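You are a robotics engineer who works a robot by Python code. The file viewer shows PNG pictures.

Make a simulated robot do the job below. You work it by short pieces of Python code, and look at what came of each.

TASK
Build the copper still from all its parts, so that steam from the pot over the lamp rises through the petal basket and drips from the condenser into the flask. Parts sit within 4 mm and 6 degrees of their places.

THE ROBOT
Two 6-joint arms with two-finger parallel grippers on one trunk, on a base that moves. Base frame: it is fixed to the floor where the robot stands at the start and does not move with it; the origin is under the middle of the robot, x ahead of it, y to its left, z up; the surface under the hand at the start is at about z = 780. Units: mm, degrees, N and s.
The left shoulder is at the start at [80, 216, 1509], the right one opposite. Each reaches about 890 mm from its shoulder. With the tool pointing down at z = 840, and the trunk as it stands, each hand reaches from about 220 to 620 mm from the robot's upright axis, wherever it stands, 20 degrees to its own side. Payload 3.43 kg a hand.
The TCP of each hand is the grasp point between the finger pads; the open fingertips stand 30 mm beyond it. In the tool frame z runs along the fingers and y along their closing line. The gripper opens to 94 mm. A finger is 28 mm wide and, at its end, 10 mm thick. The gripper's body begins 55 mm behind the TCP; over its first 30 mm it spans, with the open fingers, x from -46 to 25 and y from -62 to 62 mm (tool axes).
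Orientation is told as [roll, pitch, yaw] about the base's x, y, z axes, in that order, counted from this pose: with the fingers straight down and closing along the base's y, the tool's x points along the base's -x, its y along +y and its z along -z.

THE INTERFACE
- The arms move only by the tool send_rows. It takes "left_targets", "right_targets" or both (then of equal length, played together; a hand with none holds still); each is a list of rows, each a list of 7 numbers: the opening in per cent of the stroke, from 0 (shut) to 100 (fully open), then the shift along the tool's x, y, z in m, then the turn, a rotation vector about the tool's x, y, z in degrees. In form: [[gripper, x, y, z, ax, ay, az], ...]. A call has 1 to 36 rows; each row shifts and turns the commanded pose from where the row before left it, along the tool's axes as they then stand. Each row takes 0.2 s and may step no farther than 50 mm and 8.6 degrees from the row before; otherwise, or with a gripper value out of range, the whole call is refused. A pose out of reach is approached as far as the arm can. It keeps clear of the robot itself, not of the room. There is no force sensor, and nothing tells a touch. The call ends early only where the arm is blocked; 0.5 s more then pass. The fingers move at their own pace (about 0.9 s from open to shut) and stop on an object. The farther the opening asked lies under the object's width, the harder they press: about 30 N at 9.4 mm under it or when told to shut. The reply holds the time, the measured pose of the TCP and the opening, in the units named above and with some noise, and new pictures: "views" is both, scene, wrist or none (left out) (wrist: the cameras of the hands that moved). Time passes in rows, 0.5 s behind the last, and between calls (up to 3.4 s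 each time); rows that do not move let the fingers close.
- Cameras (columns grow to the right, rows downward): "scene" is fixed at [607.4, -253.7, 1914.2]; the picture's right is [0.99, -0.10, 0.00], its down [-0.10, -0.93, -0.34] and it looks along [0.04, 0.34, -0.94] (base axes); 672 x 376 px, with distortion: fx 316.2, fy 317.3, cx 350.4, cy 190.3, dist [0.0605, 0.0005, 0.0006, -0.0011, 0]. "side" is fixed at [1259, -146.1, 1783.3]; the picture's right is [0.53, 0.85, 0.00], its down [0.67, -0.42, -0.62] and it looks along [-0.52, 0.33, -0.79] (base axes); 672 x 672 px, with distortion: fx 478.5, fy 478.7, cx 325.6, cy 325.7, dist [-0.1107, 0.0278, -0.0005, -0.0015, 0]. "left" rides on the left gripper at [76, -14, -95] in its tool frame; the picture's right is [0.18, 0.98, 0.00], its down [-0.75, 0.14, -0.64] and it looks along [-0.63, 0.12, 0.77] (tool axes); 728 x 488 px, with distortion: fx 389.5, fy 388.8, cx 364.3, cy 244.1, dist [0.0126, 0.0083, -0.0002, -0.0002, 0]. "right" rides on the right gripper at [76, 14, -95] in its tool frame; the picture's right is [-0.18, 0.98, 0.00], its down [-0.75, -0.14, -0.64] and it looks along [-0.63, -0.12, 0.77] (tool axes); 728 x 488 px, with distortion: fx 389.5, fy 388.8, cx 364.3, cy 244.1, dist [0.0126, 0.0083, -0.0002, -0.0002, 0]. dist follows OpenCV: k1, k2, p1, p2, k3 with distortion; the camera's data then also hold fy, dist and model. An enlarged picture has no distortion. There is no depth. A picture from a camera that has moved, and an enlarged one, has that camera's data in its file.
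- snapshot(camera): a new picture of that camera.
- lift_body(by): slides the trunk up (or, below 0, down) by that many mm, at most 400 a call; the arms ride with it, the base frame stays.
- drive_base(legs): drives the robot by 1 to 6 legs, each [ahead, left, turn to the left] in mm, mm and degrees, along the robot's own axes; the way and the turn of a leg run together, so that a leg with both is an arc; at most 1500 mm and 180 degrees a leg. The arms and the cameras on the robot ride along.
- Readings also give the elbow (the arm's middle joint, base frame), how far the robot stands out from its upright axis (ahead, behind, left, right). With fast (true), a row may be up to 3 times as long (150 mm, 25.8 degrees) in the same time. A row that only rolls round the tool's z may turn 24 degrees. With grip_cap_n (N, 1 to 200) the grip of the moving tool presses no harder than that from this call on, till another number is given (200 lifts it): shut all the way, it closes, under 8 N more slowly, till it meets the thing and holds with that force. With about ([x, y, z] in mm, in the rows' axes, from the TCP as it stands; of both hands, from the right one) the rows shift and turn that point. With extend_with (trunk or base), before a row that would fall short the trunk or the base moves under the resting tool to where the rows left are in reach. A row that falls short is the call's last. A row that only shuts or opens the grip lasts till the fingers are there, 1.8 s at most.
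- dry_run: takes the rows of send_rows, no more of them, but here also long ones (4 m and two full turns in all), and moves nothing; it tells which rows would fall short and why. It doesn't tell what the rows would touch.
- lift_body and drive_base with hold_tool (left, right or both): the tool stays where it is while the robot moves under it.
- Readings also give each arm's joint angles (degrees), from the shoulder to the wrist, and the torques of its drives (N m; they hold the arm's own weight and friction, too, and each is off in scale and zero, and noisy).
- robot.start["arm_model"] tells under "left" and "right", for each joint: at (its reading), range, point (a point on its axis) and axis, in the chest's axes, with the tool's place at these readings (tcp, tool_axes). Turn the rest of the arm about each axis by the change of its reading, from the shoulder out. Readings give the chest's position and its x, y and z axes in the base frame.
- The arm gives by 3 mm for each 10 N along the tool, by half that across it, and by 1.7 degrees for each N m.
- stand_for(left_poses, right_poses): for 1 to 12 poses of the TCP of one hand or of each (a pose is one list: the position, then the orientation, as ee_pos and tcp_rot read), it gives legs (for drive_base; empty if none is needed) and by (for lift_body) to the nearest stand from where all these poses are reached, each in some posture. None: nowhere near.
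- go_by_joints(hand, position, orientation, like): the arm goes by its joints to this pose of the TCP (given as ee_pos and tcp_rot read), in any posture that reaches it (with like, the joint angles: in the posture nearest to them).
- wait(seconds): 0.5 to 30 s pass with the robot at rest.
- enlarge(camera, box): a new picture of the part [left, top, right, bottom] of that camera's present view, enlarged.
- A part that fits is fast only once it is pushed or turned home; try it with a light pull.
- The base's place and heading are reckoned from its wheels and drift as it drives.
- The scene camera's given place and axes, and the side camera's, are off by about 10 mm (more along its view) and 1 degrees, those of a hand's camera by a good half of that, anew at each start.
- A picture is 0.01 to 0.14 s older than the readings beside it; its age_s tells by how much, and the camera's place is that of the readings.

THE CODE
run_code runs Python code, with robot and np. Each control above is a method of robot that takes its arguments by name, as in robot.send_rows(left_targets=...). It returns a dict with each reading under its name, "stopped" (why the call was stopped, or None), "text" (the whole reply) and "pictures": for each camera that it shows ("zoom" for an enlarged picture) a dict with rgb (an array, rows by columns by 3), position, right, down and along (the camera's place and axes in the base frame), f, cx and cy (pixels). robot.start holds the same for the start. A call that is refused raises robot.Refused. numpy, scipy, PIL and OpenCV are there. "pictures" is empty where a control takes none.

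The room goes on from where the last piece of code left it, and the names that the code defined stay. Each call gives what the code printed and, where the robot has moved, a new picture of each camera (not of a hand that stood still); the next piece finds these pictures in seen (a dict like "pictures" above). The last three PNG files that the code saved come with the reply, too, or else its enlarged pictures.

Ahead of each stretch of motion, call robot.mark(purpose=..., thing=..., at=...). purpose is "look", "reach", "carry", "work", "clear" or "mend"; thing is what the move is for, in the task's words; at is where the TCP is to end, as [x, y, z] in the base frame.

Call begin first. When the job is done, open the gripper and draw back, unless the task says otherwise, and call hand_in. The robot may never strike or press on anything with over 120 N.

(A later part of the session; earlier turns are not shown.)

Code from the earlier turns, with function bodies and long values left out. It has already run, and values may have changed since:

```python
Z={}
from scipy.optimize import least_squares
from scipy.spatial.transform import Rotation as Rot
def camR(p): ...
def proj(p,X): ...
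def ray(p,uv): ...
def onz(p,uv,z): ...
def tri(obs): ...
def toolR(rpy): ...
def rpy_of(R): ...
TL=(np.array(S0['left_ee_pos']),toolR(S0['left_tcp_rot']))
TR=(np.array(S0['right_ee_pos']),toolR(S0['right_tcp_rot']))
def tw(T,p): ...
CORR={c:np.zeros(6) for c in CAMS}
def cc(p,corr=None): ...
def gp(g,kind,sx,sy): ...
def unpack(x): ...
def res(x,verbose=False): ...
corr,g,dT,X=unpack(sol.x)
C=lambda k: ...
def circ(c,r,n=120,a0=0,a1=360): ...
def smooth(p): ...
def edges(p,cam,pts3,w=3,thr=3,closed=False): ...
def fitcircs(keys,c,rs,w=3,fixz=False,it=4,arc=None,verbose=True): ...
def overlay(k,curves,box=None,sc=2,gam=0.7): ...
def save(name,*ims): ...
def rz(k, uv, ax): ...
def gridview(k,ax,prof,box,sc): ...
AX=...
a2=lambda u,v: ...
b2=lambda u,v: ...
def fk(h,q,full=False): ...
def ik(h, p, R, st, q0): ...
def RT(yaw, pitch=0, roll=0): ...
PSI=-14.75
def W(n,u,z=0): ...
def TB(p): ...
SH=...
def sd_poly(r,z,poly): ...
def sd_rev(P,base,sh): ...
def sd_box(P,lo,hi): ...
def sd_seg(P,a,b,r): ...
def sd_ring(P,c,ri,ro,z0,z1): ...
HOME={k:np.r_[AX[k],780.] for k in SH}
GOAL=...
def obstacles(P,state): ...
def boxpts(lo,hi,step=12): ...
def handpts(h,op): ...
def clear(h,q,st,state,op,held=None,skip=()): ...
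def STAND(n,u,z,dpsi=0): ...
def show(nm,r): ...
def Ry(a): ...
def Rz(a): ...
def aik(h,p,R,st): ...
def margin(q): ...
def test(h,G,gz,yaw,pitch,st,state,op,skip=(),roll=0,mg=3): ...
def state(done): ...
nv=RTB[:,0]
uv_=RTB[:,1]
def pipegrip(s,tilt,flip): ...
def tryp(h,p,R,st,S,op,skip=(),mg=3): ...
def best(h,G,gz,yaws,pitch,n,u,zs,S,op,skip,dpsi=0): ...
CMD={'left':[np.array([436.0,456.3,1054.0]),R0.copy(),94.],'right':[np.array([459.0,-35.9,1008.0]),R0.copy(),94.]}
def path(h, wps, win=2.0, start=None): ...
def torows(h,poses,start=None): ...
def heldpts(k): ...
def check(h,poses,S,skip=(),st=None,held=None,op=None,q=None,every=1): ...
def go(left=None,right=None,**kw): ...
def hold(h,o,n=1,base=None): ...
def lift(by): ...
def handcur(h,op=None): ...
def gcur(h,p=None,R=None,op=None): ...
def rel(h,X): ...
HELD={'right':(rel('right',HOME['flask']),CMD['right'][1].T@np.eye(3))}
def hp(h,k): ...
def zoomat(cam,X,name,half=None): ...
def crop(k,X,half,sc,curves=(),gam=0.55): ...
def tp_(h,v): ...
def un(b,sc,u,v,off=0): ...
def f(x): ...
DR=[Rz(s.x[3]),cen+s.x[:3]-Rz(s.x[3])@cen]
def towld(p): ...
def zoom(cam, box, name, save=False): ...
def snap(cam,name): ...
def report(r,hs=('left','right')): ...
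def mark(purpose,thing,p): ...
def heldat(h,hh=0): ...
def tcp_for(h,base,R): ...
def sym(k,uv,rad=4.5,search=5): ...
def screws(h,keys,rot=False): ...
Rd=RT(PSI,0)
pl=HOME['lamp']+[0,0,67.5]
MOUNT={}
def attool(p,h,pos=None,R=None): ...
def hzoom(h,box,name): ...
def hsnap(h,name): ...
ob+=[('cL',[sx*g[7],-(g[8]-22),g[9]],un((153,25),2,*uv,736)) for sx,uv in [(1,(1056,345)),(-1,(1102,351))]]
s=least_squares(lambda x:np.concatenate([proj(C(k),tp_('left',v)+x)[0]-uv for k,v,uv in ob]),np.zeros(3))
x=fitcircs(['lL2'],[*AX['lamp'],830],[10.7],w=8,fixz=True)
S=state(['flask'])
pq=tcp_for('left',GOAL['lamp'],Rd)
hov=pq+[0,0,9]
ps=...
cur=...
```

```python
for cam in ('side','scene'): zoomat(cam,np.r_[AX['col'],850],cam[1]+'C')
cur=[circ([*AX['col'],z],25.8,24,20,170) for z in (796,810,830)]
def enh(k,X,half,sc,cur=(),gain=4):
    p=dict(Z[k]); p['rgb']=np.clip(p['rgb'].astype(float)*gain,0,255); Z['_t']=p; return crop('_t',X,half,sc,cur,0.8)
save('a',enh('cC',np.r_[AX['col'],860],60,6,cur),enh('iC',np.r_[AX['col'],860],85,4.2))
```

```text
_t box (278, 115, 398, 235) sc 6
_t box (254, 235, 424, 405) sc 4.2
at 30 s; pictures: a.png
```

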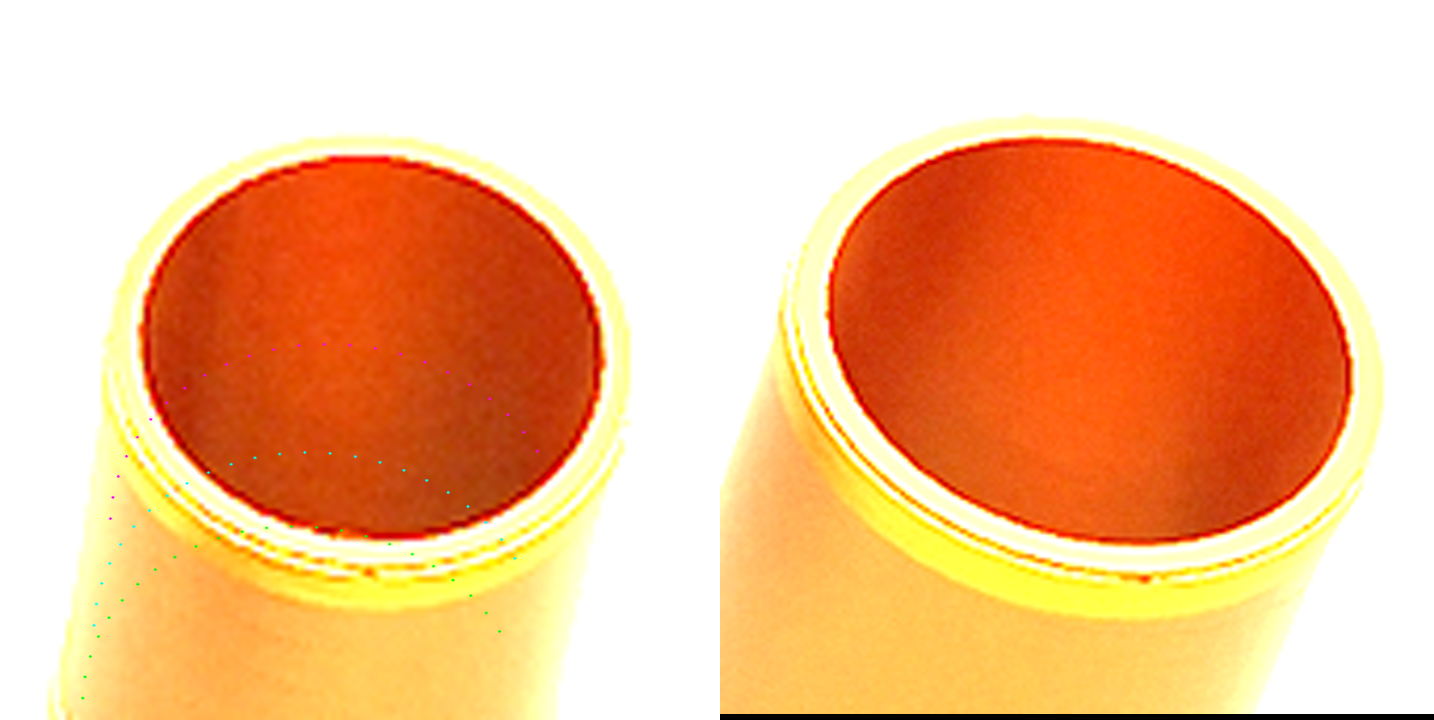

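```python
mark('carry','lamp',pq)
r=go(left=path('left',[(pq+[0,0,4],None,None,6),(pq+[0,0,-0.3],None,None,4)],win=1))
park=W(228,-122,962)
mark('clear','lamp',park)
o=hold('left',33,1)
ps=path('left',[(pq+[0,0,72],None,33,28),(pq+25*nv+35*uv_+[0,0,95],None,45,38),(park,RT(PSI,5),84,38)],start=o[-1])
S=state(['flask','lamp']); check('left',ps,S,every=2)
r=go(left=o+ps)
for cam in ('side','scene'): zoomat(cam,np.r_[AX['big'],850],cam[1]+'L')
x=fitcircs(['iL','cL'],[*AX['big'],850],[11],w=3)
u,v=proj(attool(dict(snap('left','_l')),'left'),[*AX['col'],850])[0]; hzoom('left',[int(u-110),int(v-75),int(u+110),int(v+75)],'lC')
cur=[circ([*AX['big'],850],11,40),circ([*AX['big'],803.2],29.2,60)]
save('a',crop('iL',np.r_[AX['big'],850],200,1.8,cur),crop('cL',np.r_[AX['big'],850],170,2,cur))
save('b',overlay('lC',[circ([*AX['col'],z],25.8,50) for z in (863.8,796)],None,1.6,0.5))
```

```text
t 31.0 stopped None chest [ 283.79  445.56  -15.22 1507.35]
left pos [702.33 397.94 867.45] -cmd [1.38 1.04 0.25] fk-cmd [0.7  2.12 0.68] rot err [0.   0.   0.04] open 21.5 q [-24.2, 3.2, 0.0, 79.9, 0.0, -83.1, 24.7] tq [-0.92, 12.23, 0.81, 8.47, -0.08, 0.3, 0.0]
0 [ 146. -277.  874.] [-25, 3, 81, 0, -84, 25] mg31 dq1 [(5.5, 'fing', 'lamp'), (8.4, 'fing', 'bigring')] 
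2 [ 146. -276.  919.] [-24, 2, 90, 0, -92, 25] mg23 dq5 [(14.6, 'fing', 'bigring'), (17.0, 'fing', 'legs')] 
4 [ 167. -246.  956.] [-19, 3, 96, 0, -99, 19] mg16 dq4 [(41.1, 'fing', 'bigring'), (44.1, 'fing', 'legs')] 
6 [ 198. -185.  962.] [-9, 4, 96, 0, -98, 10] mg17 dq5 [(47.3, 'fing', 'bigring'), (67.1, 'fing', 'legs')] 
8 [ 224. -130.  962.] [-1, 6, 93, 0, -95, 1] mg20 dq3 [(68.8, 'fing', 'col'), (76.3, 'fing', 'bigring')] 
9 [ 228. -122.  962.] [0, 7, 93, 0, -94, 0] mg21 dq1 [(69.9, 'fing', 'col'), (82.9, 'fing', 'bigring')] 
t 34.0 stopped None chest [ 283.69  445.56  -15.22 1507.35]
left pos [820.98 528.73 963.05] -cmd [1.4  3.   1.05] fk-cmd [1.43 2.03 1.39] rot err [ 0.03  0.1  -0.06] open 83.7 q [0.7, 6.9, 0.0, 92.5, 0.1, -94.5, -0.4] tq [-0.98, 13.35, 0.61, 9.65, -0.14, 0.25, 0.02]
[700.95 396.79 849.53  10.77] n 236 med 0.25
iL box (130, 134, 530, 534) sc 1.8
cL box (164, 17, 504, 357) sc 2
at 34 s; pictures: scene, left, side, a.png, b.png
```

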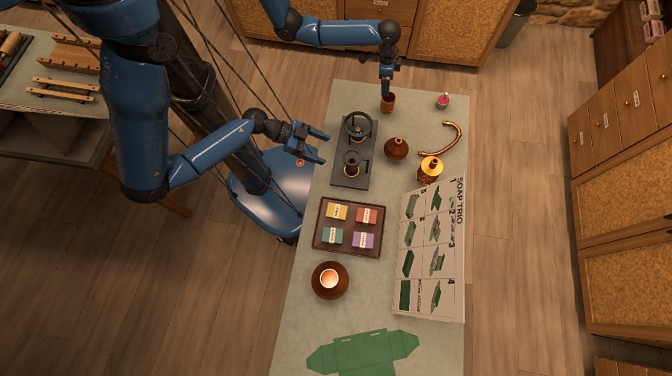

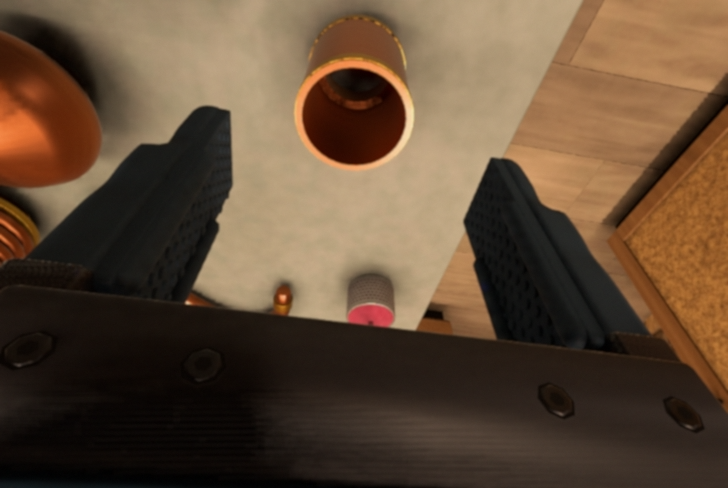

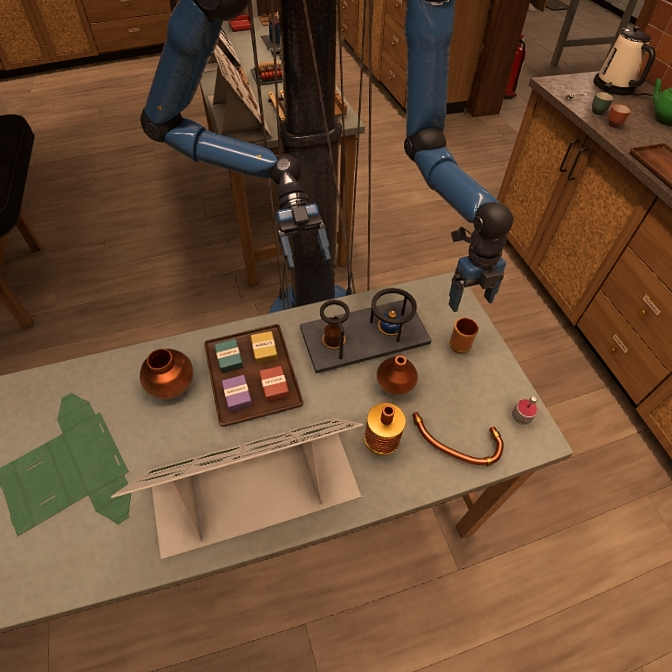

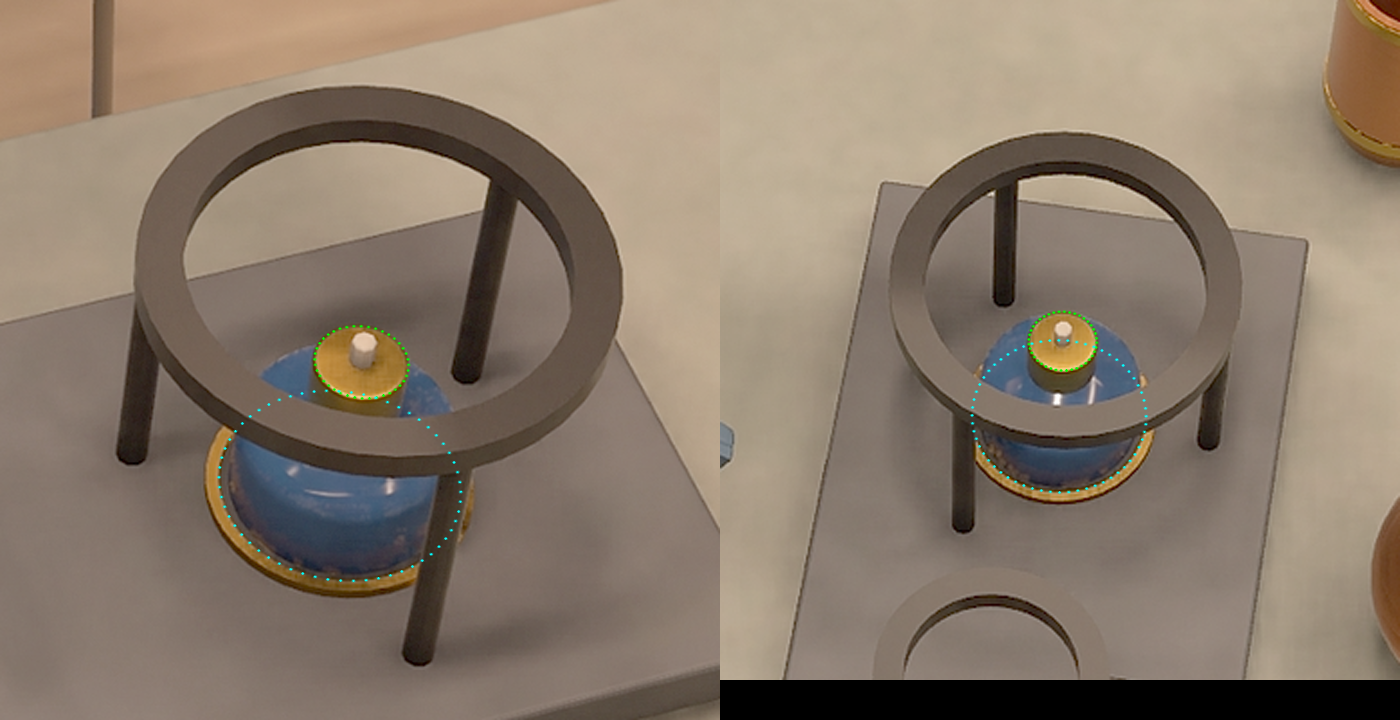

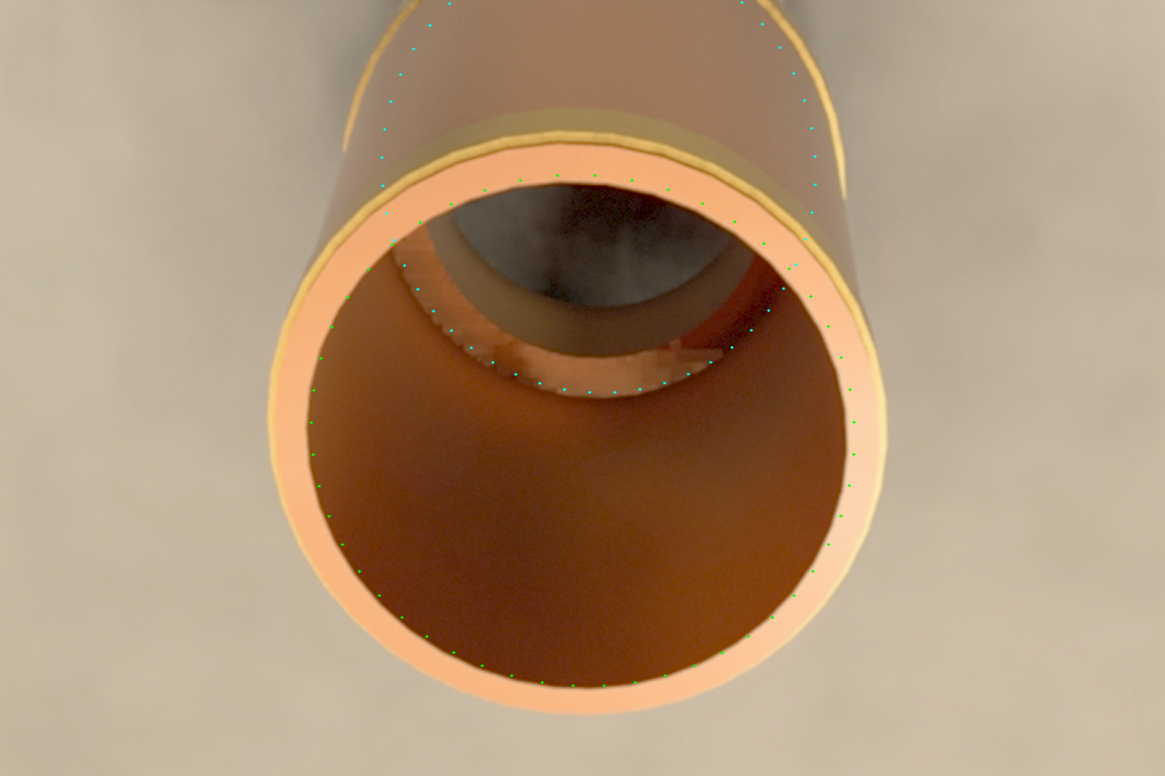

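```python
SH['pot']=[(0,42),(2,44),(10,44),(10.1,47),(16,60),(40,65),(62,56),(82,30),(100,29)]
GOAL['pot']=np.r_[AX['big'],875.]; GOAL['col']=np.r_[AX['big'],959.]; GOAL['basket']=np.r_[AX['big'],975.]; GOAL['head']=np.r_[AX['big'],1027.]
pp_=HOME['pot']+[0,0,114]; pre=pp_+[0,0,38]
ps=path('right',[(pre+35*uv_-8*nv+[0,0,18],Rd,82),(pre,Rd,82,25)])
check('right',ps,S,every=2)
mark('reach','pot',pp_)
r=go(right=ps)
for cam in ('side','scene'): zoomat(cam,tp_('right',[0,0,0]),cam[1]+'P',64)
hzoom('right',[180,0,560,255],'rP')
x=fitcircs(['rP'],[*AX['pot'],880.1],[28.9,25.8],w=7,fixz=True); print('seen-true',x[:2]-AX['pot'])
screws('right',['iP'])
cur=[circ([*AX['pot'],880.1],29,50),circ([*AX['pot'],820],65,70)]
save('a',crop('iP',tp_('right',[0,0,0]),280,1.3,cur+[gcur('right')]),overlay('rP',cur,None,1))
```

```text
0 [  43. -477. 1016.] [-50, -41, 123, -53, -52, 72] mg24 dq6 [(88.9, 'fing', 'smallring'), (131.0, 'fing', 'flask')] 
2 [  60. -541. 1003.] [-6, -41, 126, -7, -40, 9] mg21 dq41 [(84.3, 'fing', 'smallring'), (125.2, 'fing', 'flask')] 
4 [  79. -616.  988.] [21, -30, 124, 13, -64, -24] mg23 dq12 [(119.6, 'fing', 'smallring'), (140.6, 'fing', 'tray')] 
6 [  98. -690.  974.] [32, -15, 115, 11, -82, -32] mg32 dq8 [(105.1, 'fing', 'pot'), (125.8, 'fing', 'tray')] 
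8 [ 118. -765.  959.] [37, -1, 100, 5, -93, -37] mg22 dq8 [(49.7, 'fing', 'pot'), (112.6, 'fing', 'tray')] 
10 [ 133. -827.  942.] [40, 11, 84, 0, -94, -40] mg21 dq8 [(32.3, 'fing', 'pot'), (102.0, 'fing', 'tray')] 
12 [ 138. -847.  932.] [41, 14, 77, 0, -92, -42] mg23 dq2 [(25.0, 'fing', 'pot'), (101.0, 'fing', 'tray')] 
t 35.7 stopped None chest [ 284.09  445.16  -15.22 1507.35]
right pos [553.07 107.79 992.25] -cmd [  4.94 260.63  60.25] fk-cmd [  4.   260.82  61.14] rot err [ -9.46 -35.46   0.16] open 78.0 q [15.4, -33.3, 0.0, 125.2, 11.1, -56.8, -19.2] tq [-0.03, -0.52, -0.29, 5.03, 0.17, 0.62, 0.02]
[ 549.43 -152.79  880.1    28.4    25.86] n 41 med 0.79
seen-true [1.31 0.05]
screws [] offset [0. 0. 0.] res []
iP box (62, 56, 622, 616) sc 1.3
at 36 s; pictures: scene, right, side, a.png
```

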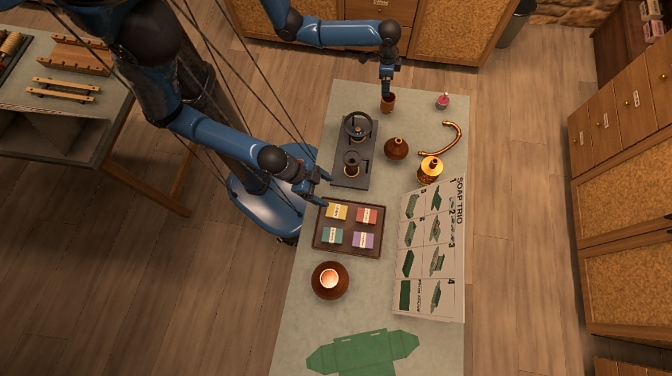

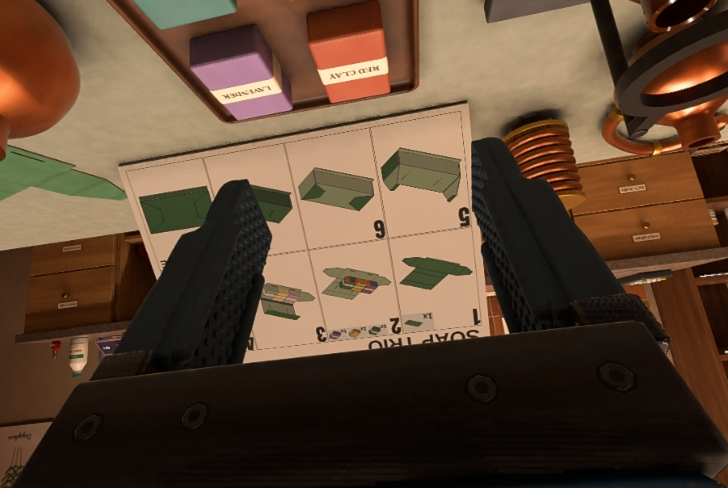

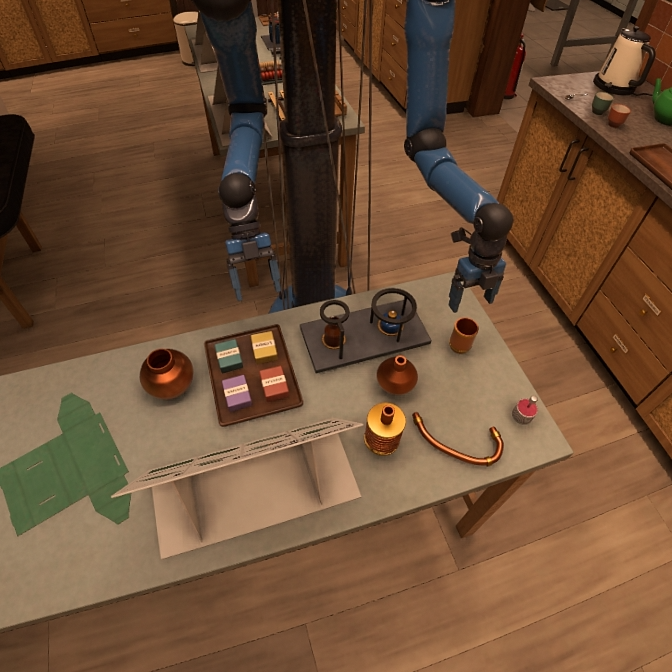

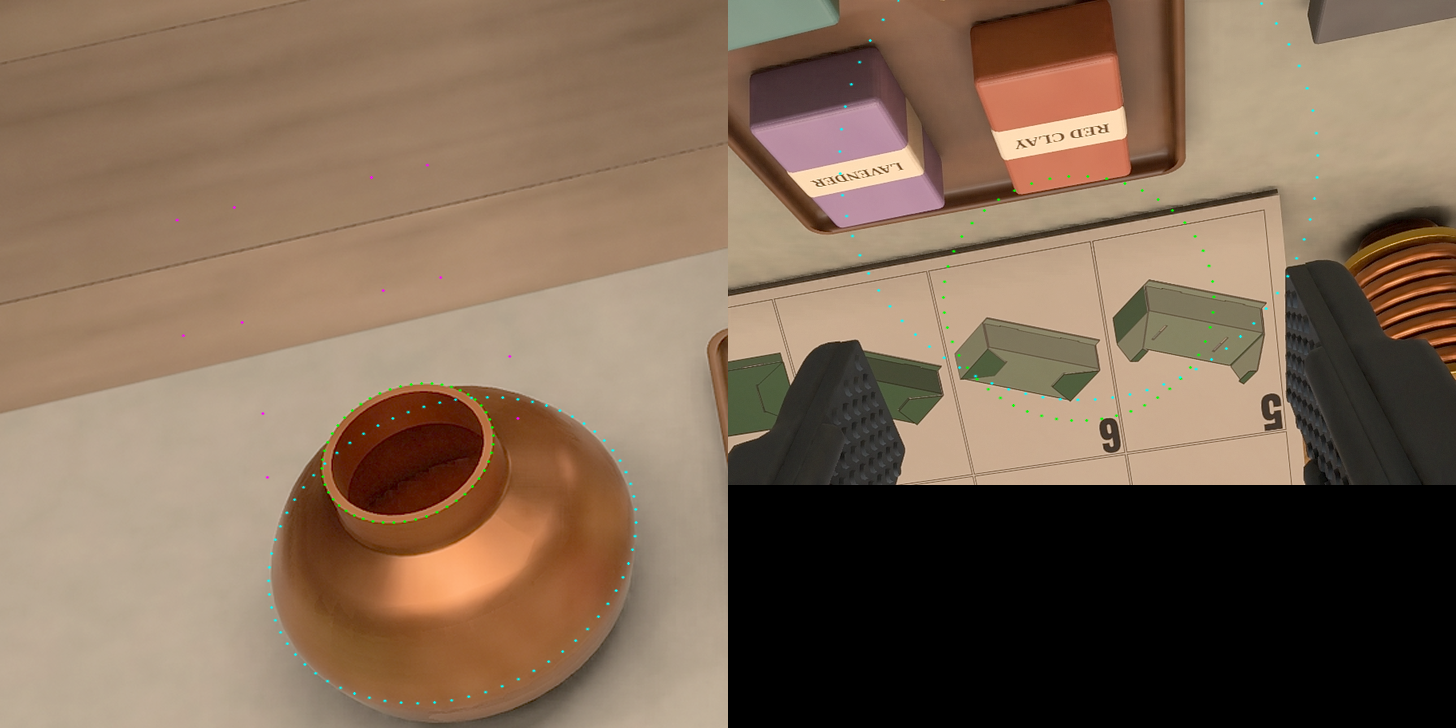

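```python
print(r['text']); print({k:v for k,v in r.items() if k not in ('text','pictures')}.keys())
p=DR[0]@np.array(r['right_ee_pos'])+DR[1]; R=DR[0]@toolR(r['right_tcp_rot'])
for i,q in enumerate(ps[:6]): print(i,p-q[0],Rot.from_matrix(R@q[1].T).as_rotvec(degrees=True))
```

```text
t: 35.7
left_ee_pos: [822.1, 519.6, 961.5]
left_tcp_rot: [0.0, -4.8, -15.2]
left_opening: 83.7
left_joint angles: [0.7, 6.9, 0.0, 92.4, 0.0, -94.4, -0.4]
left_joint torques: [-0.36, 14.26, 0.83, 8.85, -0.07, 0.25, -0.05]
left_elbow: [499.1, 602.5, 1154.1]
right_ee_pos: [552.1, 101.9, 991.8]
right_tcp_rot: [-0.2, -36.7, -14.8]
right_opening: 78.0
right_joint angles: [15.4, -33.3, 0.0, 125.2, 11.1, -56.8, -19.2]
right_joint torques: [-0.03, -0.52, -0.29, 5.03, 0.17, 0.62, 0.02]
right_elbow: [162.6, 299.1, 1183.0]
right hand out of reach, approached as far as the arm can: row 5 (row 5: the arm would meet the robot's body; short by 21.0 mm and 3.0 degrees)
right joints allow a turn about the tool's z of: [190.0, -150.0]
trunk travel left (down, up): [-839.0, 1.0]
robot x, y, heading: [282.7, 439.9, -15.5]
stands out: [538.0, 376.0, 370.0, 359.0]
chest position: [284.8, 440.6, 1506.9]
chest axes: [[0.9636, -0.2673, -0.0003], [0.2673, 0.9636, 0.0003], [0.0002, -0.0004, 1.0]]
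dict_keys(['stopped', 't', 'left_ee_pos', 'left_tcp_rot', 'left_opening', 'left_joint angles', 'left_joint torques', 'left_elbow', 'right_ee_pos', 'right_tcp_rot', 'right_opening', 'right_joint angles', 'right_joint torques', 'right_elbow', 'right hand out of reach, approached as far as the arm can', "right joints allow a turn about the tool's z of", 'trunk travel left (down, up)', 'robot x, y, heading', 'stands out', 'chest position', 'chest axes'])
0 [   2.89 -122.16  -23.35] [ 4.83 19.03  0.09]
1 [  2.96 -93.92 -18.01] [ 3.66 14.6   0.09]
2 [  3.06 -55.43 -10.73] [2.08 8.55 0.1 ]
3 [  3.16 -16.93  -3.45] [0.49 2.5  0.11]
4 [ 3.26 21.57  3.83] [-1.09 -3.54  0.12]
5 [ 3.35 60.06 11.11] [-2.68 -9.59  0.13]
at 36 s; pictures: none, as the robot has not moved
```

```python
CMD['right']=[p-[0.7,1.0,0.0],Rz(-0.2)@R,78.]
def go(left=None,right=None,dry=True,**kw):
    n=max(len(left or []),len(right or [])); a={}
    for h,ps in (('left',left),('right',right)):
        if ps: 
            ps=list(ps)+[ps[-1]]*(n-len(ps)); a[h]=(ps,torows(h,ps))
    assert n<=36
    if dry:
        t=robot.dry_run(**{h+'_targets':v[1] for h,v in a.items()})['text']
        if t.strip()!='every row is in reach': raise RuntimeError(t)
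    r=robot.send_rows(**{h+'_targets':v[1] for h,v in a.items()},**kw)
    for h,v in a.items(): CMD[h]=list(v[0][-1])
    report(r,list(a))
    if r['stopped'] or 'out of reach' in r['text']: raise RuntimeError(r['text'])
    return r
def dry(h,ps,start=None): 
    print(robot.dry_run(**{h+'_targets':torows(h,ps)})['text'])
print(TB(CMD['right'][0]))
ps=path('right',[(W(125,-640,985),RT(PSI,22),80),(pre+35*uv_+[0,0,18],Rd,82),(pre,Rd,82,25)])
check('right',ps,S,every=2); dry('right',ps)
```

```text
[  76.26 -595.16  992.25]
0 [  83. -601.  991.] [17, -31, 124, 11, -60, -20] mg23 dq3 [(107.7, 'fing', 'smallring'), (143.5, 'fing', 'tray')] 
2 [ 119. -644.  984.] [21, -17, 118, 8, -80, -22] mg29 dq10 [(135.0, 'fing', 'smallring'), (135.9, 'fing', 'tray')] 
4 [ 131. -718.  969.] [30, -5, 106, 6, -91, -30] mg24 dq6 [(76.3, 'fing', 'pot'), (121.9, 'fing', 'tray')] 
6 [ 137. -796.  953.] [37, 7, 90, 1, -96, -37] mg19 dq8 [(42.1, 'fing', 'pot'), (107.1, 'fing', 'tray')] 
8 [ 138. -842.  935.] [41, 13, 79, 0, -92, -41] mg23 dq4 [(25.7, 'fing', 'pot'), (100.9, 'fing', 'tray')] 
9 [ 138. -847.  932.] [41, 14, 78, 0, -92, -42] mg23 dq1 [(25.0, 'fing', 'pot'), (101.0, 'fing', 'tray')] 
every row is in reach
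at 36 s; pictures: scene, side
```

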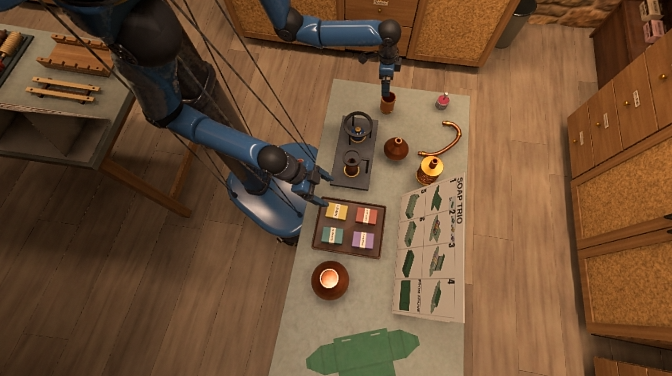

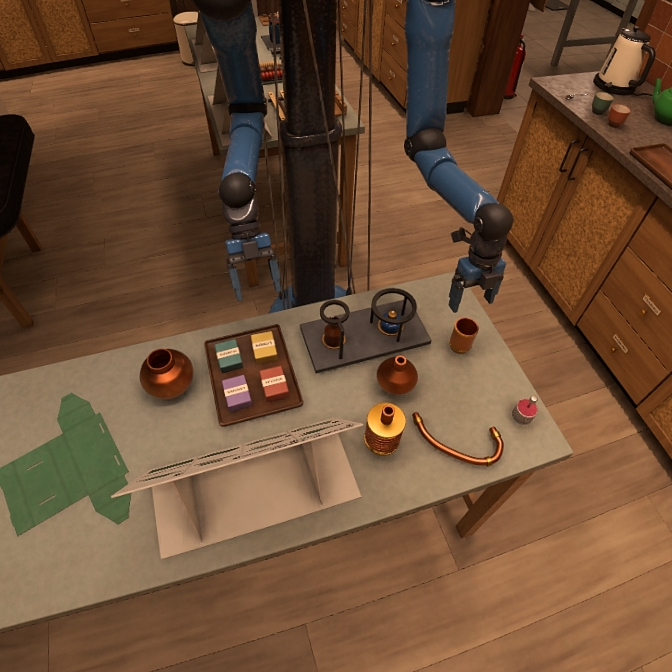

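```python
mark('reach','pot',pp_)
r=go(right=ps)
for cam in ('side','scene'): zoomat(cam,tp_('right',[0,0,0]),cam[1]+'P',64)
hzoom('right',[180,0,560,255],'rP')
x=fitcircs(['rP'],[*AX['pot'],880.1],[28.9,25.8],w=7,fixz=True); print('seen-true',x[:2]-AX['pot'])
screws('right',['iP'])
cur=[circ([*AX['pot'],880.1],29,50),circ([*AX['pot'],820],65,70)]
save('a',crop('iP',tp_('right',[0,0,0]),280,1.3,cur+[gcur('right')]),overlay('rP',cur,None,1))
```

```text
t 38.0 stopped None chest [ 283.79  445.56  -15.22 1507.35]
right pos [ 548.57 -152.43  929.45] -cmd [ 0.44  0.41 -2.55] fk-cmd [-0.82  1.61  0.55] rot err [0.27 0.24 0.53] open 82.1 q [41.3, 13.9, 0.0, 77.9, 0.0, -92.0, -42.3] tq [-0.79, 12.16, 0.38, 5.68, -0.14, 0.05, 0.0]
[ 548.27 -153.79  880.1    28.83   25.76] n 241 med 0.25
seen-true [ 0.15 -0.95]
screws [] offset [0. 0. 0.] res []
iP box (62, 56, 622, 616) sc 1.3
at 38 s; pictures: scene, right, side, a.png
```

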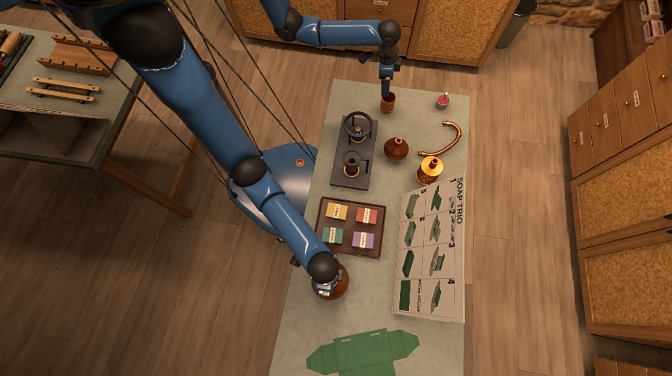

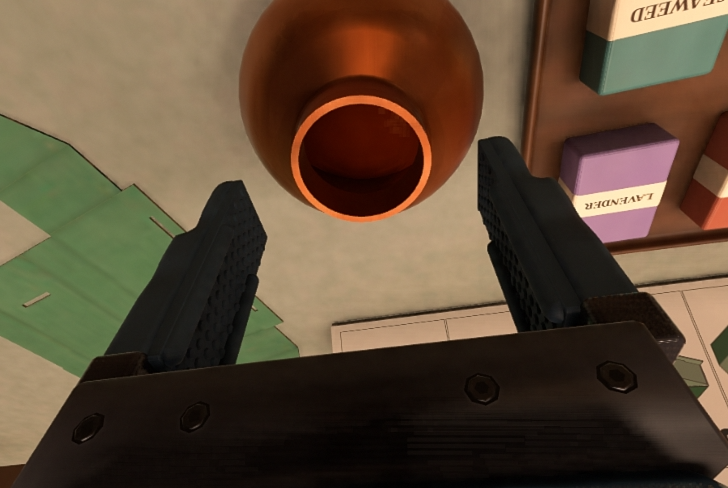

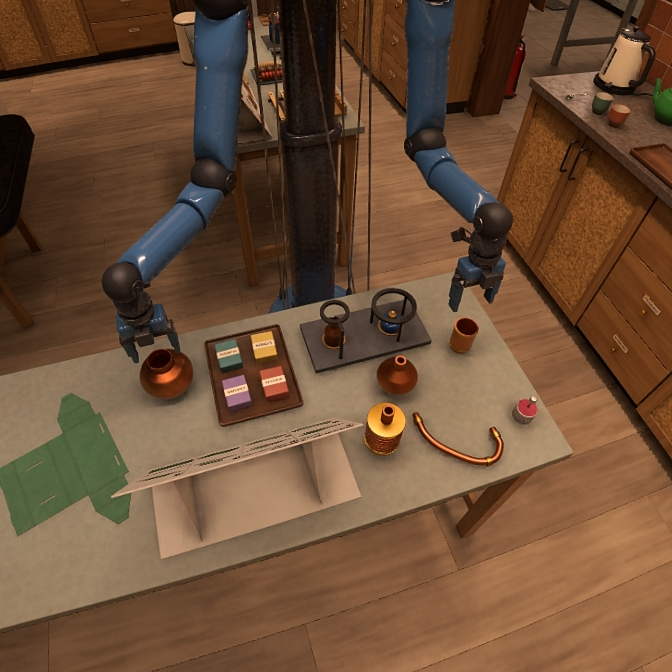

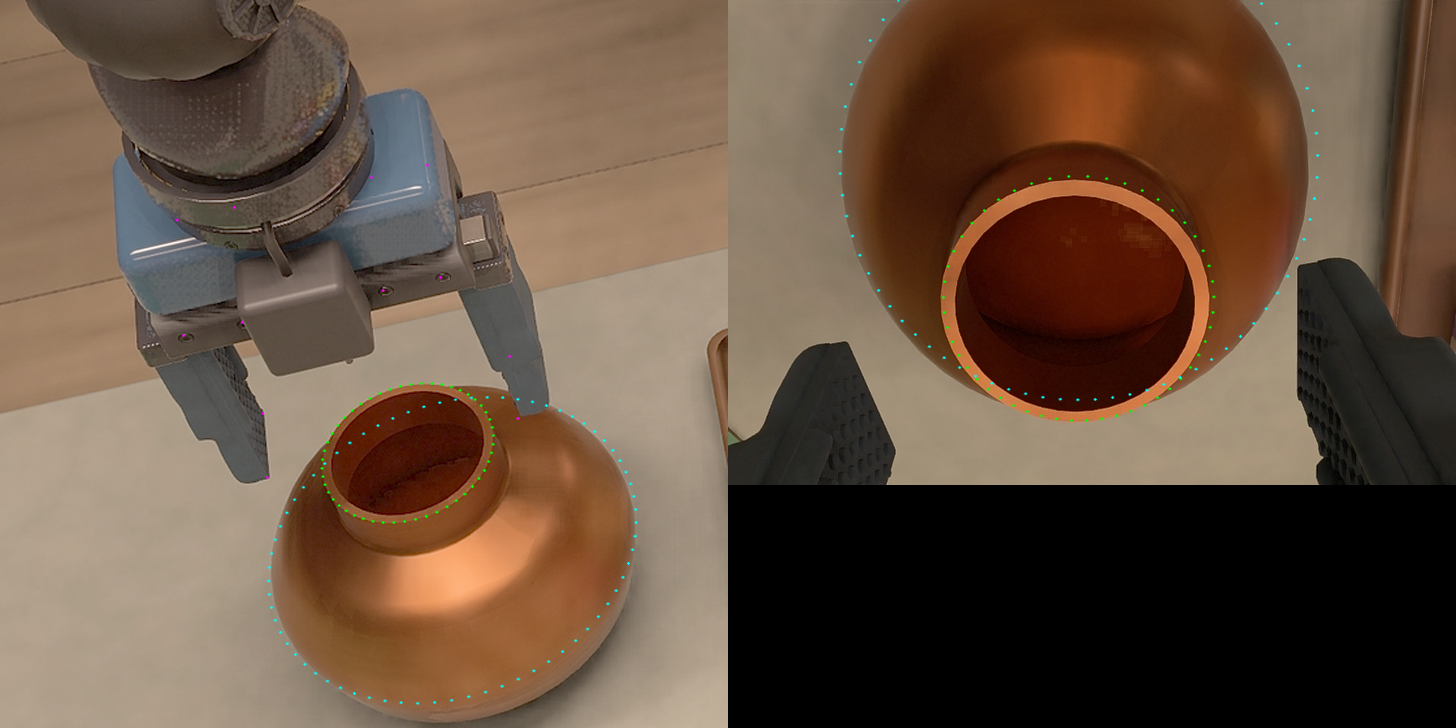

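```python
CMD['right'][0]=CMD['right'][0]+[-0.1,0.8,0]
mark('reach','pot',pp_)
ps=path('right',[(pp_,None,74,15)])
r=go(right=ps+hold('right',0,1,ps[-1]))
hzoom('right',[160,0,580,280],'rP1'); hsnap('right','rP1f')
zoomat('side',tp_('right',[0,0,30]),'iP',64)
x=fitcircs(['rP1'],[*AX['pot'],880.1],[28.9,25.8],w=7,fixz=True); print('seen-true',x[:2]-AX['pot'])
x=fitcircs(['iP'],[*AX['pot'],880.1],[28.9,25.8],w=3,fixz=True); print('side-true',x[:2]-AX['pot'])
save('a',crop('iP',tp_('right',[0,0,30]),230,1.5,cur),overlay('rP1',cur,None,1))
HELD['right']=(rel('right',HOME['pot']),CMD['right'][1].T@np.eye(3))
S=state(['flask','lamp']); S.pop('pot')
pq=tcp_for('right',GOAL['pot'],Rd); hov=pq+[0,0,17]
ps=path('right',[(pp_+[0,0,30],None,None,18),(W(140,-720,1030),None,None,34),(W(146,-520,1058),None,None,38),(W(146,-345,1056),None,None,36),(pq+[0,0,45],None,None,28),(hov,None,None,16)])
check('right',ps,S,held=hp('right','pot'),op=58,every=2); dry('right',ps)
```

```text
t 40.4 stopped None chest [ 283.68  445.66  -15.22 1507.35]
right pos [ 548.27 -152.93  893.85] -cmd [ 0.14 -0.09 -0.15] fk-cmd [-0.78  0.9   0.53] rot err [0.29 0.34 0.53] open 58.6 q [41.3, 15.1, 0.0, 69.3, -0.1, -84.7, -42.3] tq [-0.45, 12.19, 0.29, 5.36, 0.06, 0.03, 0.03]
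[ 547.57 -152.72  880.1    28.74   25.71] n 236 med 0.23
seen-true [-0.55  0.12]
[ 548.17 -152.73  880.1    28.87   25.85] n 162 med 0.24
side-true [0.04 0.11]
iP box (114, 100, 574, 560) sc 1.5
0 [ 138. -847.  899.] [41, 15, 70, 0, -85, -42] mg30 dq1 [(83.2, 'fing', 'tray'), (88.8, 'fing', 'table')] (4.8, 'table')
2 [ 138. -835.  932.] [40, 13, 79, 0, -92, -41] mg23 dq6 [(100.8, 'fing', 'tray'), (121.7, 'fing', 'table')] (35.6, 'tray')
4 [ 139. -786.  975.] [35, 8, 93, 0, -101, -35] mg14 dq7 [(129.9, 'fing', 'tray'), (164.9, 'fing', 'table')] (45.9, 'tray')
6 [ 140. -733. 1017.] [28, 5, 105, 0, -110, -29] mg5 dq6 [(172.3, 'fing', 'tray'), (207.3, 'fing', 'table')] (88.3, 'tray')
7 [ 141. -701. 1031.] [24, 3, 109, 0, -113, -24] mg2 dq4 [(186.1, 'fing', 'tray'), (214.5, 'fing', 'smallring')] (102.1, 'tray')
8 [ 142. -665. 1038.] [18, 2, 113, 0, -114, -19] mg1 dq6 [(184.8, 'fing', 'smallring'), (192.8, 'fing', 'tray')] (108.7, 'tray')
9 [ 143. -627. 1043.] [12, 0, 115, 0, -115, -13] mg-0 dq6 [(156.7, 'fing', 'smallring'), (187.6, 'fing', 'legs')] (105.3, 'smallring')
10 [ 144. -589. 1048.] [6, 0, 116, 0, -116, -6] mg-1 dq6 [(133.6, 'fing', 'smallring'), (161.6, 'fing', 'legs')] (72.5, 'smallring')
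11 [ 145. -552. 1053.] [-1, 0, 117, 0, -117, 0] mg-2 dq6 [(118.5, 'fing', 'smallring'), (140.9, 'fing', 'legs')] (48.2, 'smallring')
12 [ 146. -515. 1057.] [-7, 1, 117, 0, -118, 6] mg-3 dq6 [(112.7, 'fing', 'smallring'), (126.6, 'fing', 'legs')] (28.9, 'smallring')
13 [ 146. -478. 1058.] [-13, 2, 116, 0, -118, 12] mg-3 dq6 [(113.0, 'fing', 'smallring'), (119.7, 'fing', 'legs')] (28.9, 'smallring')
14 [ 146. -442. 1057.] [-18, 3, 114, 0, -118, 18] mg-3 dq6 [(112.6, 'fing', 'smallring'), (120.2, 'fing', 'legs')] (28.5, 'smallring')
15 [ 146. -406. 1057.] [-24, 5, 112, 0, -117, 23] mg-2 dq5 [(112.3, 'fing', 'smallring'), (118.7, 'fing', 'legs')] (28.1, 'smallring')
16 [ 146. -370. 1056.] [-29, 7, 109, 0, -116, 28] mg-1 dq5 [(111.5, 'fing', 'smallring'), (119.8, 'fing', 'legs')] (27.4, 'smallring')
17 [ 146. -338. 1052.] [-33, 10, 106, 0, -115, 32] mg-0 dq4 [(109.4, 'fing', 'smallring'), (125.9, 'fing', 'legs')] (28.6, 'smallring')
18 [ 146. -310. 1045.] [-36, 12, 101, 0, -113, 36] mg2 dq4 [(110.7, 'fing', 'smallring'), (130.0, 'fing', 'bigring')] (41.4, 'smallring')
20 [ 146. -277. 1022.] [-40, 14, 94, 0, -108, 39] mg7 dq3 [(106.9, 'fing', 'bigring'), (107.5, 'fing', 'legs')] (22.9, 'bigring')
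22 [ 146. -277. 1006.] [-40, 13, 92, 0, -105, 39] mg10 dq1 [(91.1, 'fing', 'bigring'), (91.8, 'fing', 'legs')] (7.5, 'bigring')
right hand would fall short: row 11, 12 (row 11: joint 5 at its end (1 is at the shoulder); short by 29.0 mm and 0.0 degrees; another posture of the arm reaches the last pose; with extend_with the robot looks for a place from which the rows are in reach)
at 40 s; pictures: scene, right, side, a.png
```

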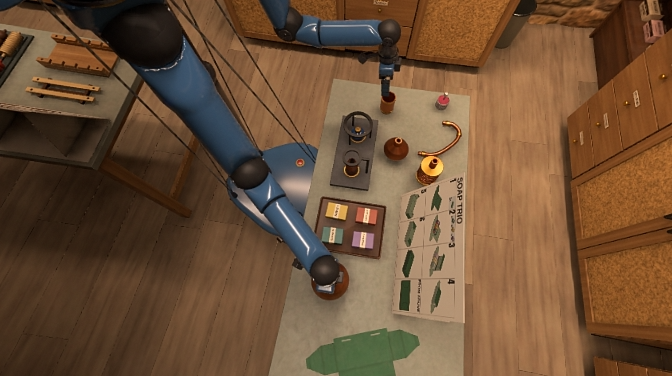

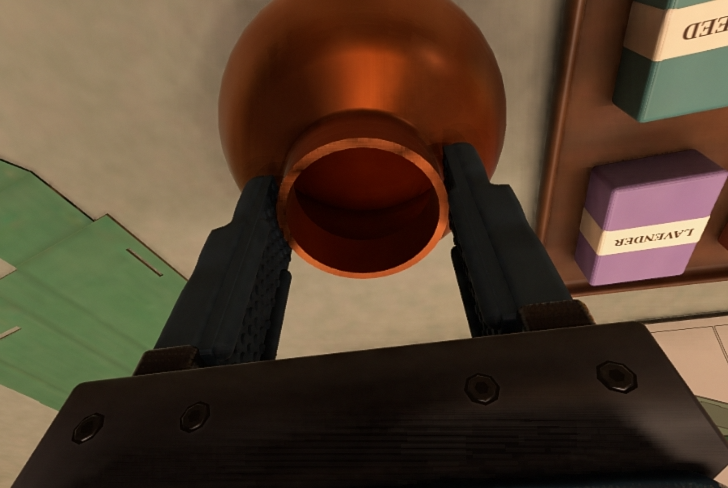

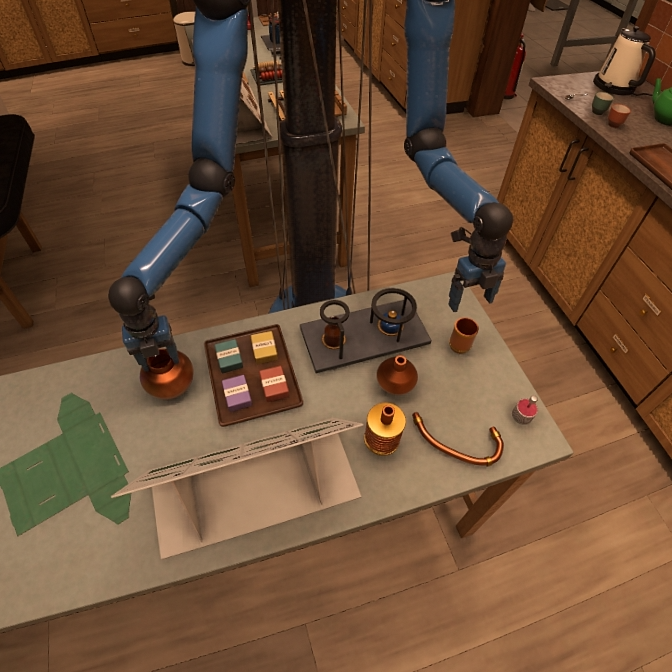

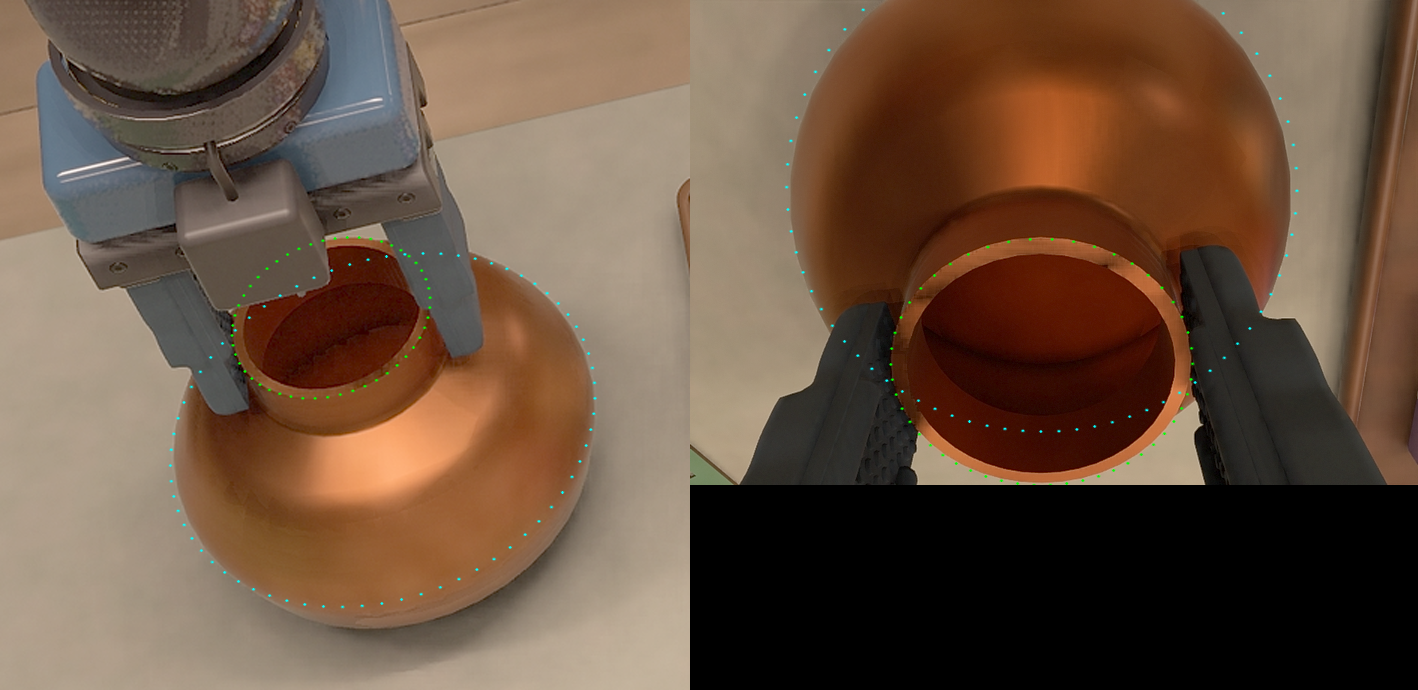

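```python
ps=path('right',[(pp_+[0,0,30],None,None,18),(W(158,-720,1015),RT(PSI,2),None,34),(W(175,-530,1054),RT(PSI,4),None,38),(W(165,-360,1054),RT(PSI,4),None,36),(pq+[0,0,42],Rd,None,28),(hov,None,None,16)])
check('right',ps,S,held=hp('right','pot'),op=58,every=2); dry('right',ps)
```

```text
0 [ 138. -847.  899.] [41, 15, 70, 0, -85, -42] mg30 dq1 [(83.1, 'fing', 'tray'), (88.7, 'fing', 'table')] (4.8, 'table')
2 [ 140. -835.  931.] [40, 13, 79, 0, -92, -40] mg23 dq5 [(99.5, 'fing', 'tray'), (120.4, 'fing', 'table')] (34.7, 'tray')
4 [ 148. -784.  969.] [34, 8, 92, 1, -99, -34] mg16 dq6 [(124.1, 'fing', 'tray'), (159.1, 'fing', 'table')] (40.0, 'tray')
6 [ 156. -728. 1007.] [27, 5, 102, 1, -106, -27] mg9 dq5 [(161.4, 'fing', 'tray'), (196.4, 'fing', 'table')] (76.5, 'tray')
8 [ 163. -659. 1028.] [17, 3, 109, 1, -110, -17] mg5 dq5 [(174.5, 'fing', 'smallring'), (182.0, 'fing', 'tray')] (96.7, 'tray')
10 [ 170. -585. 1043.] [5, 2, 113, 0, -112, -5] mg3 dq6 [(126.4, 'fing', 'smallring'), (150.0, 'fing', 'legs')] (68.6, 'smallring')
11 [ 173. -548. 1050.] [-1, 2, 114, 0, -113, 1] mg2 dq6 [(113.4, 'fing', 'smallring'), (130.5, 'fing', 'legs')] (45.1, 'smallring')
12 [ 174. -512. 1053.] [-7, 3, 114, 0, -113, 6] mg2 dq6 [(108.4, 'fing', 'smallring'), (116.9, 'fing', 'legs')] (26.4, 'smallring')
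13 [ 172. -476. 1054.] [-13, 3, 114, -1, -113, 12] mg2 dq6 [(108.6, 'fing', 'smallring'), (110.3, 'fing', 'legs')] (22.9, 'smallring')
14 [ 170. -441. 1054.] [-18, 4, 112, -1, -113, 17] mg2 dq6 [(108.6, 'fing', 'smallring'), (112.1, 'fing', 'legs')] (23.1, 'smallring')
15 [ 168. -405. 1054.] [-24, 6, 110, -2, -113, 22] mg2 dq5 [(109.0, 'fing', 'smallring'), (110.8, 'fing', 'legs')] (22.7, 'smallring')
16 [ 165. -371. 1053.] [-28, 8, 108, -2, -112, 27] mg3 dq5 [(107.5, 'fing', 'smallring'), (112.1, 'fing', 'legs')] (22.5, 'smallring')
18 [ 155. -314. 1041.] [-35, 11, 101, -1, -111, 35] mg4 dq4 [(105.5, 'fing', 'smallring'), (126.5, 'fing', 'bigring')] (36.9, 'smallring')
20 [ 146. -278. 1021.] [-39, 14, 94, 0, -108, 39] mg7 dq3 [(106.5, 'fing', 'bigring'), (107.1, 'fing', 'legs')] (22.4, 'bigring')
22 [ 146. -277. 1006.] [-40, 13, 92, 0, -105, 39] mg10 dq1 [(91.1, 'fing', 'bigring'), (91.8, 'fing', 'legs')] (7.5, 'bigring')
every row is in reach
at 40 s; pictures: scene, side
```

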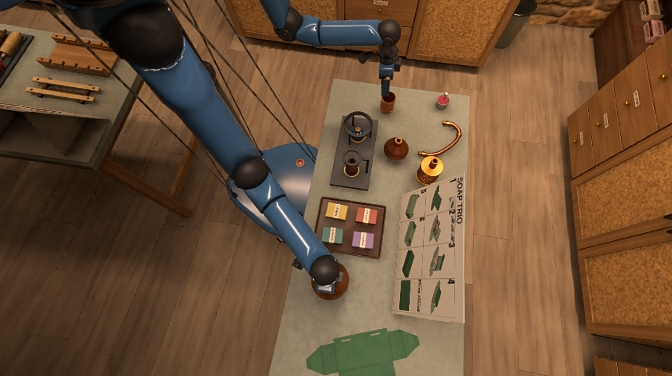

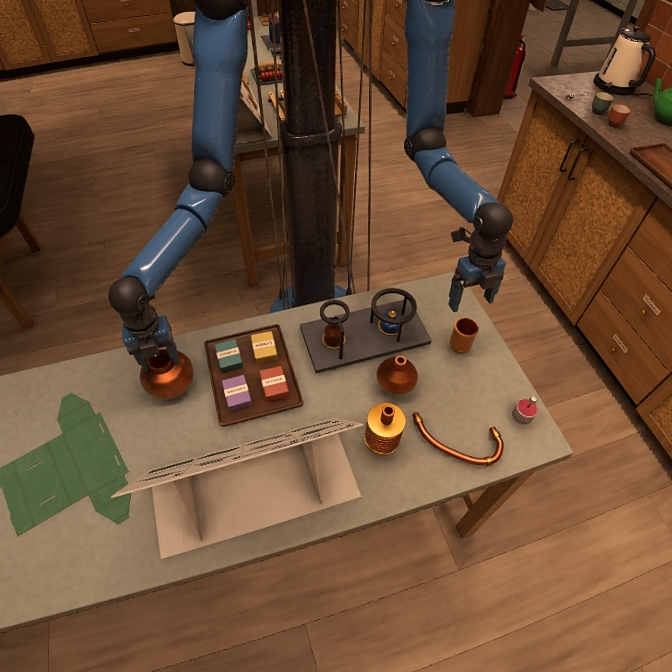

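```python
mark('carry','pot',pq)
r=go(right=ps)
hzoom('right',[160,0,580,280],'rP2'); hsnap('right','rP2f')
for cam in ('side','scene'): zoomat(cam,np.r_[AX['big'],950],cam[1]+'P')
top=heldat('right',100.1); print('pred',top)
x=fitcircs(['rP2'],top,[28.9,25.8],w=7,fixz=True); print('hand-pred',x[:3]-top)
x=fitcircs(['iP','cP'],top,[28.9,25.8],w=4); print('fixed-pred',x[:3]-top)
cur=[circ(top,29,50),circ(heldat('right',40),64.5,70),circ([*AX['big'],885],55.7,60)]
save('a',crop('iP',np.r_[AX['big'],950],260,1.4,cur),crop('cP',np.r_[AX['big'],950],185,2,cur))
save('b',np.dstack([Z['rP1']['rgb'][...,0],Z['rP2']['rgb'][...,0],Z['rP2']['rgb'][...,0]]),Z['rP2']['rgb'])
```

```text
t 46.1 stopped None chest [ 284.29  445.56  -15.22 1507.35]
right pos [ 697.93  398.32 1006.35] -cmd [-3.02  1.42  0.35] fk-cmd [-3.42  0.89  2.22] rot err [0.1  0.39 0.44] open 58.6 q [-39.8, 13.1, 0.0, 92.6, 0.4, -106.0, 39.1] tq [-0.56, 14.36, -0.14, 6.25, 0.04, -0.16, 0.08]
pred [700.95 396.9  992.1 ]
[700.5  396.98 992.1   28.75  25.72] n 230 med 0.25
hand-pred [-0.45  0.08  0.  ]
[699.53 397.61 992.25  29.02  25.62] n 266 med 0.87
fixed-pred [-1.42  0.71  0.15]
iP box (74, 76, 594, 596) sc 1.4
cP box (148, 4, 518, 374) sc 2
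at 46 s; pictures: scene, right, side, a.png, b.png
```

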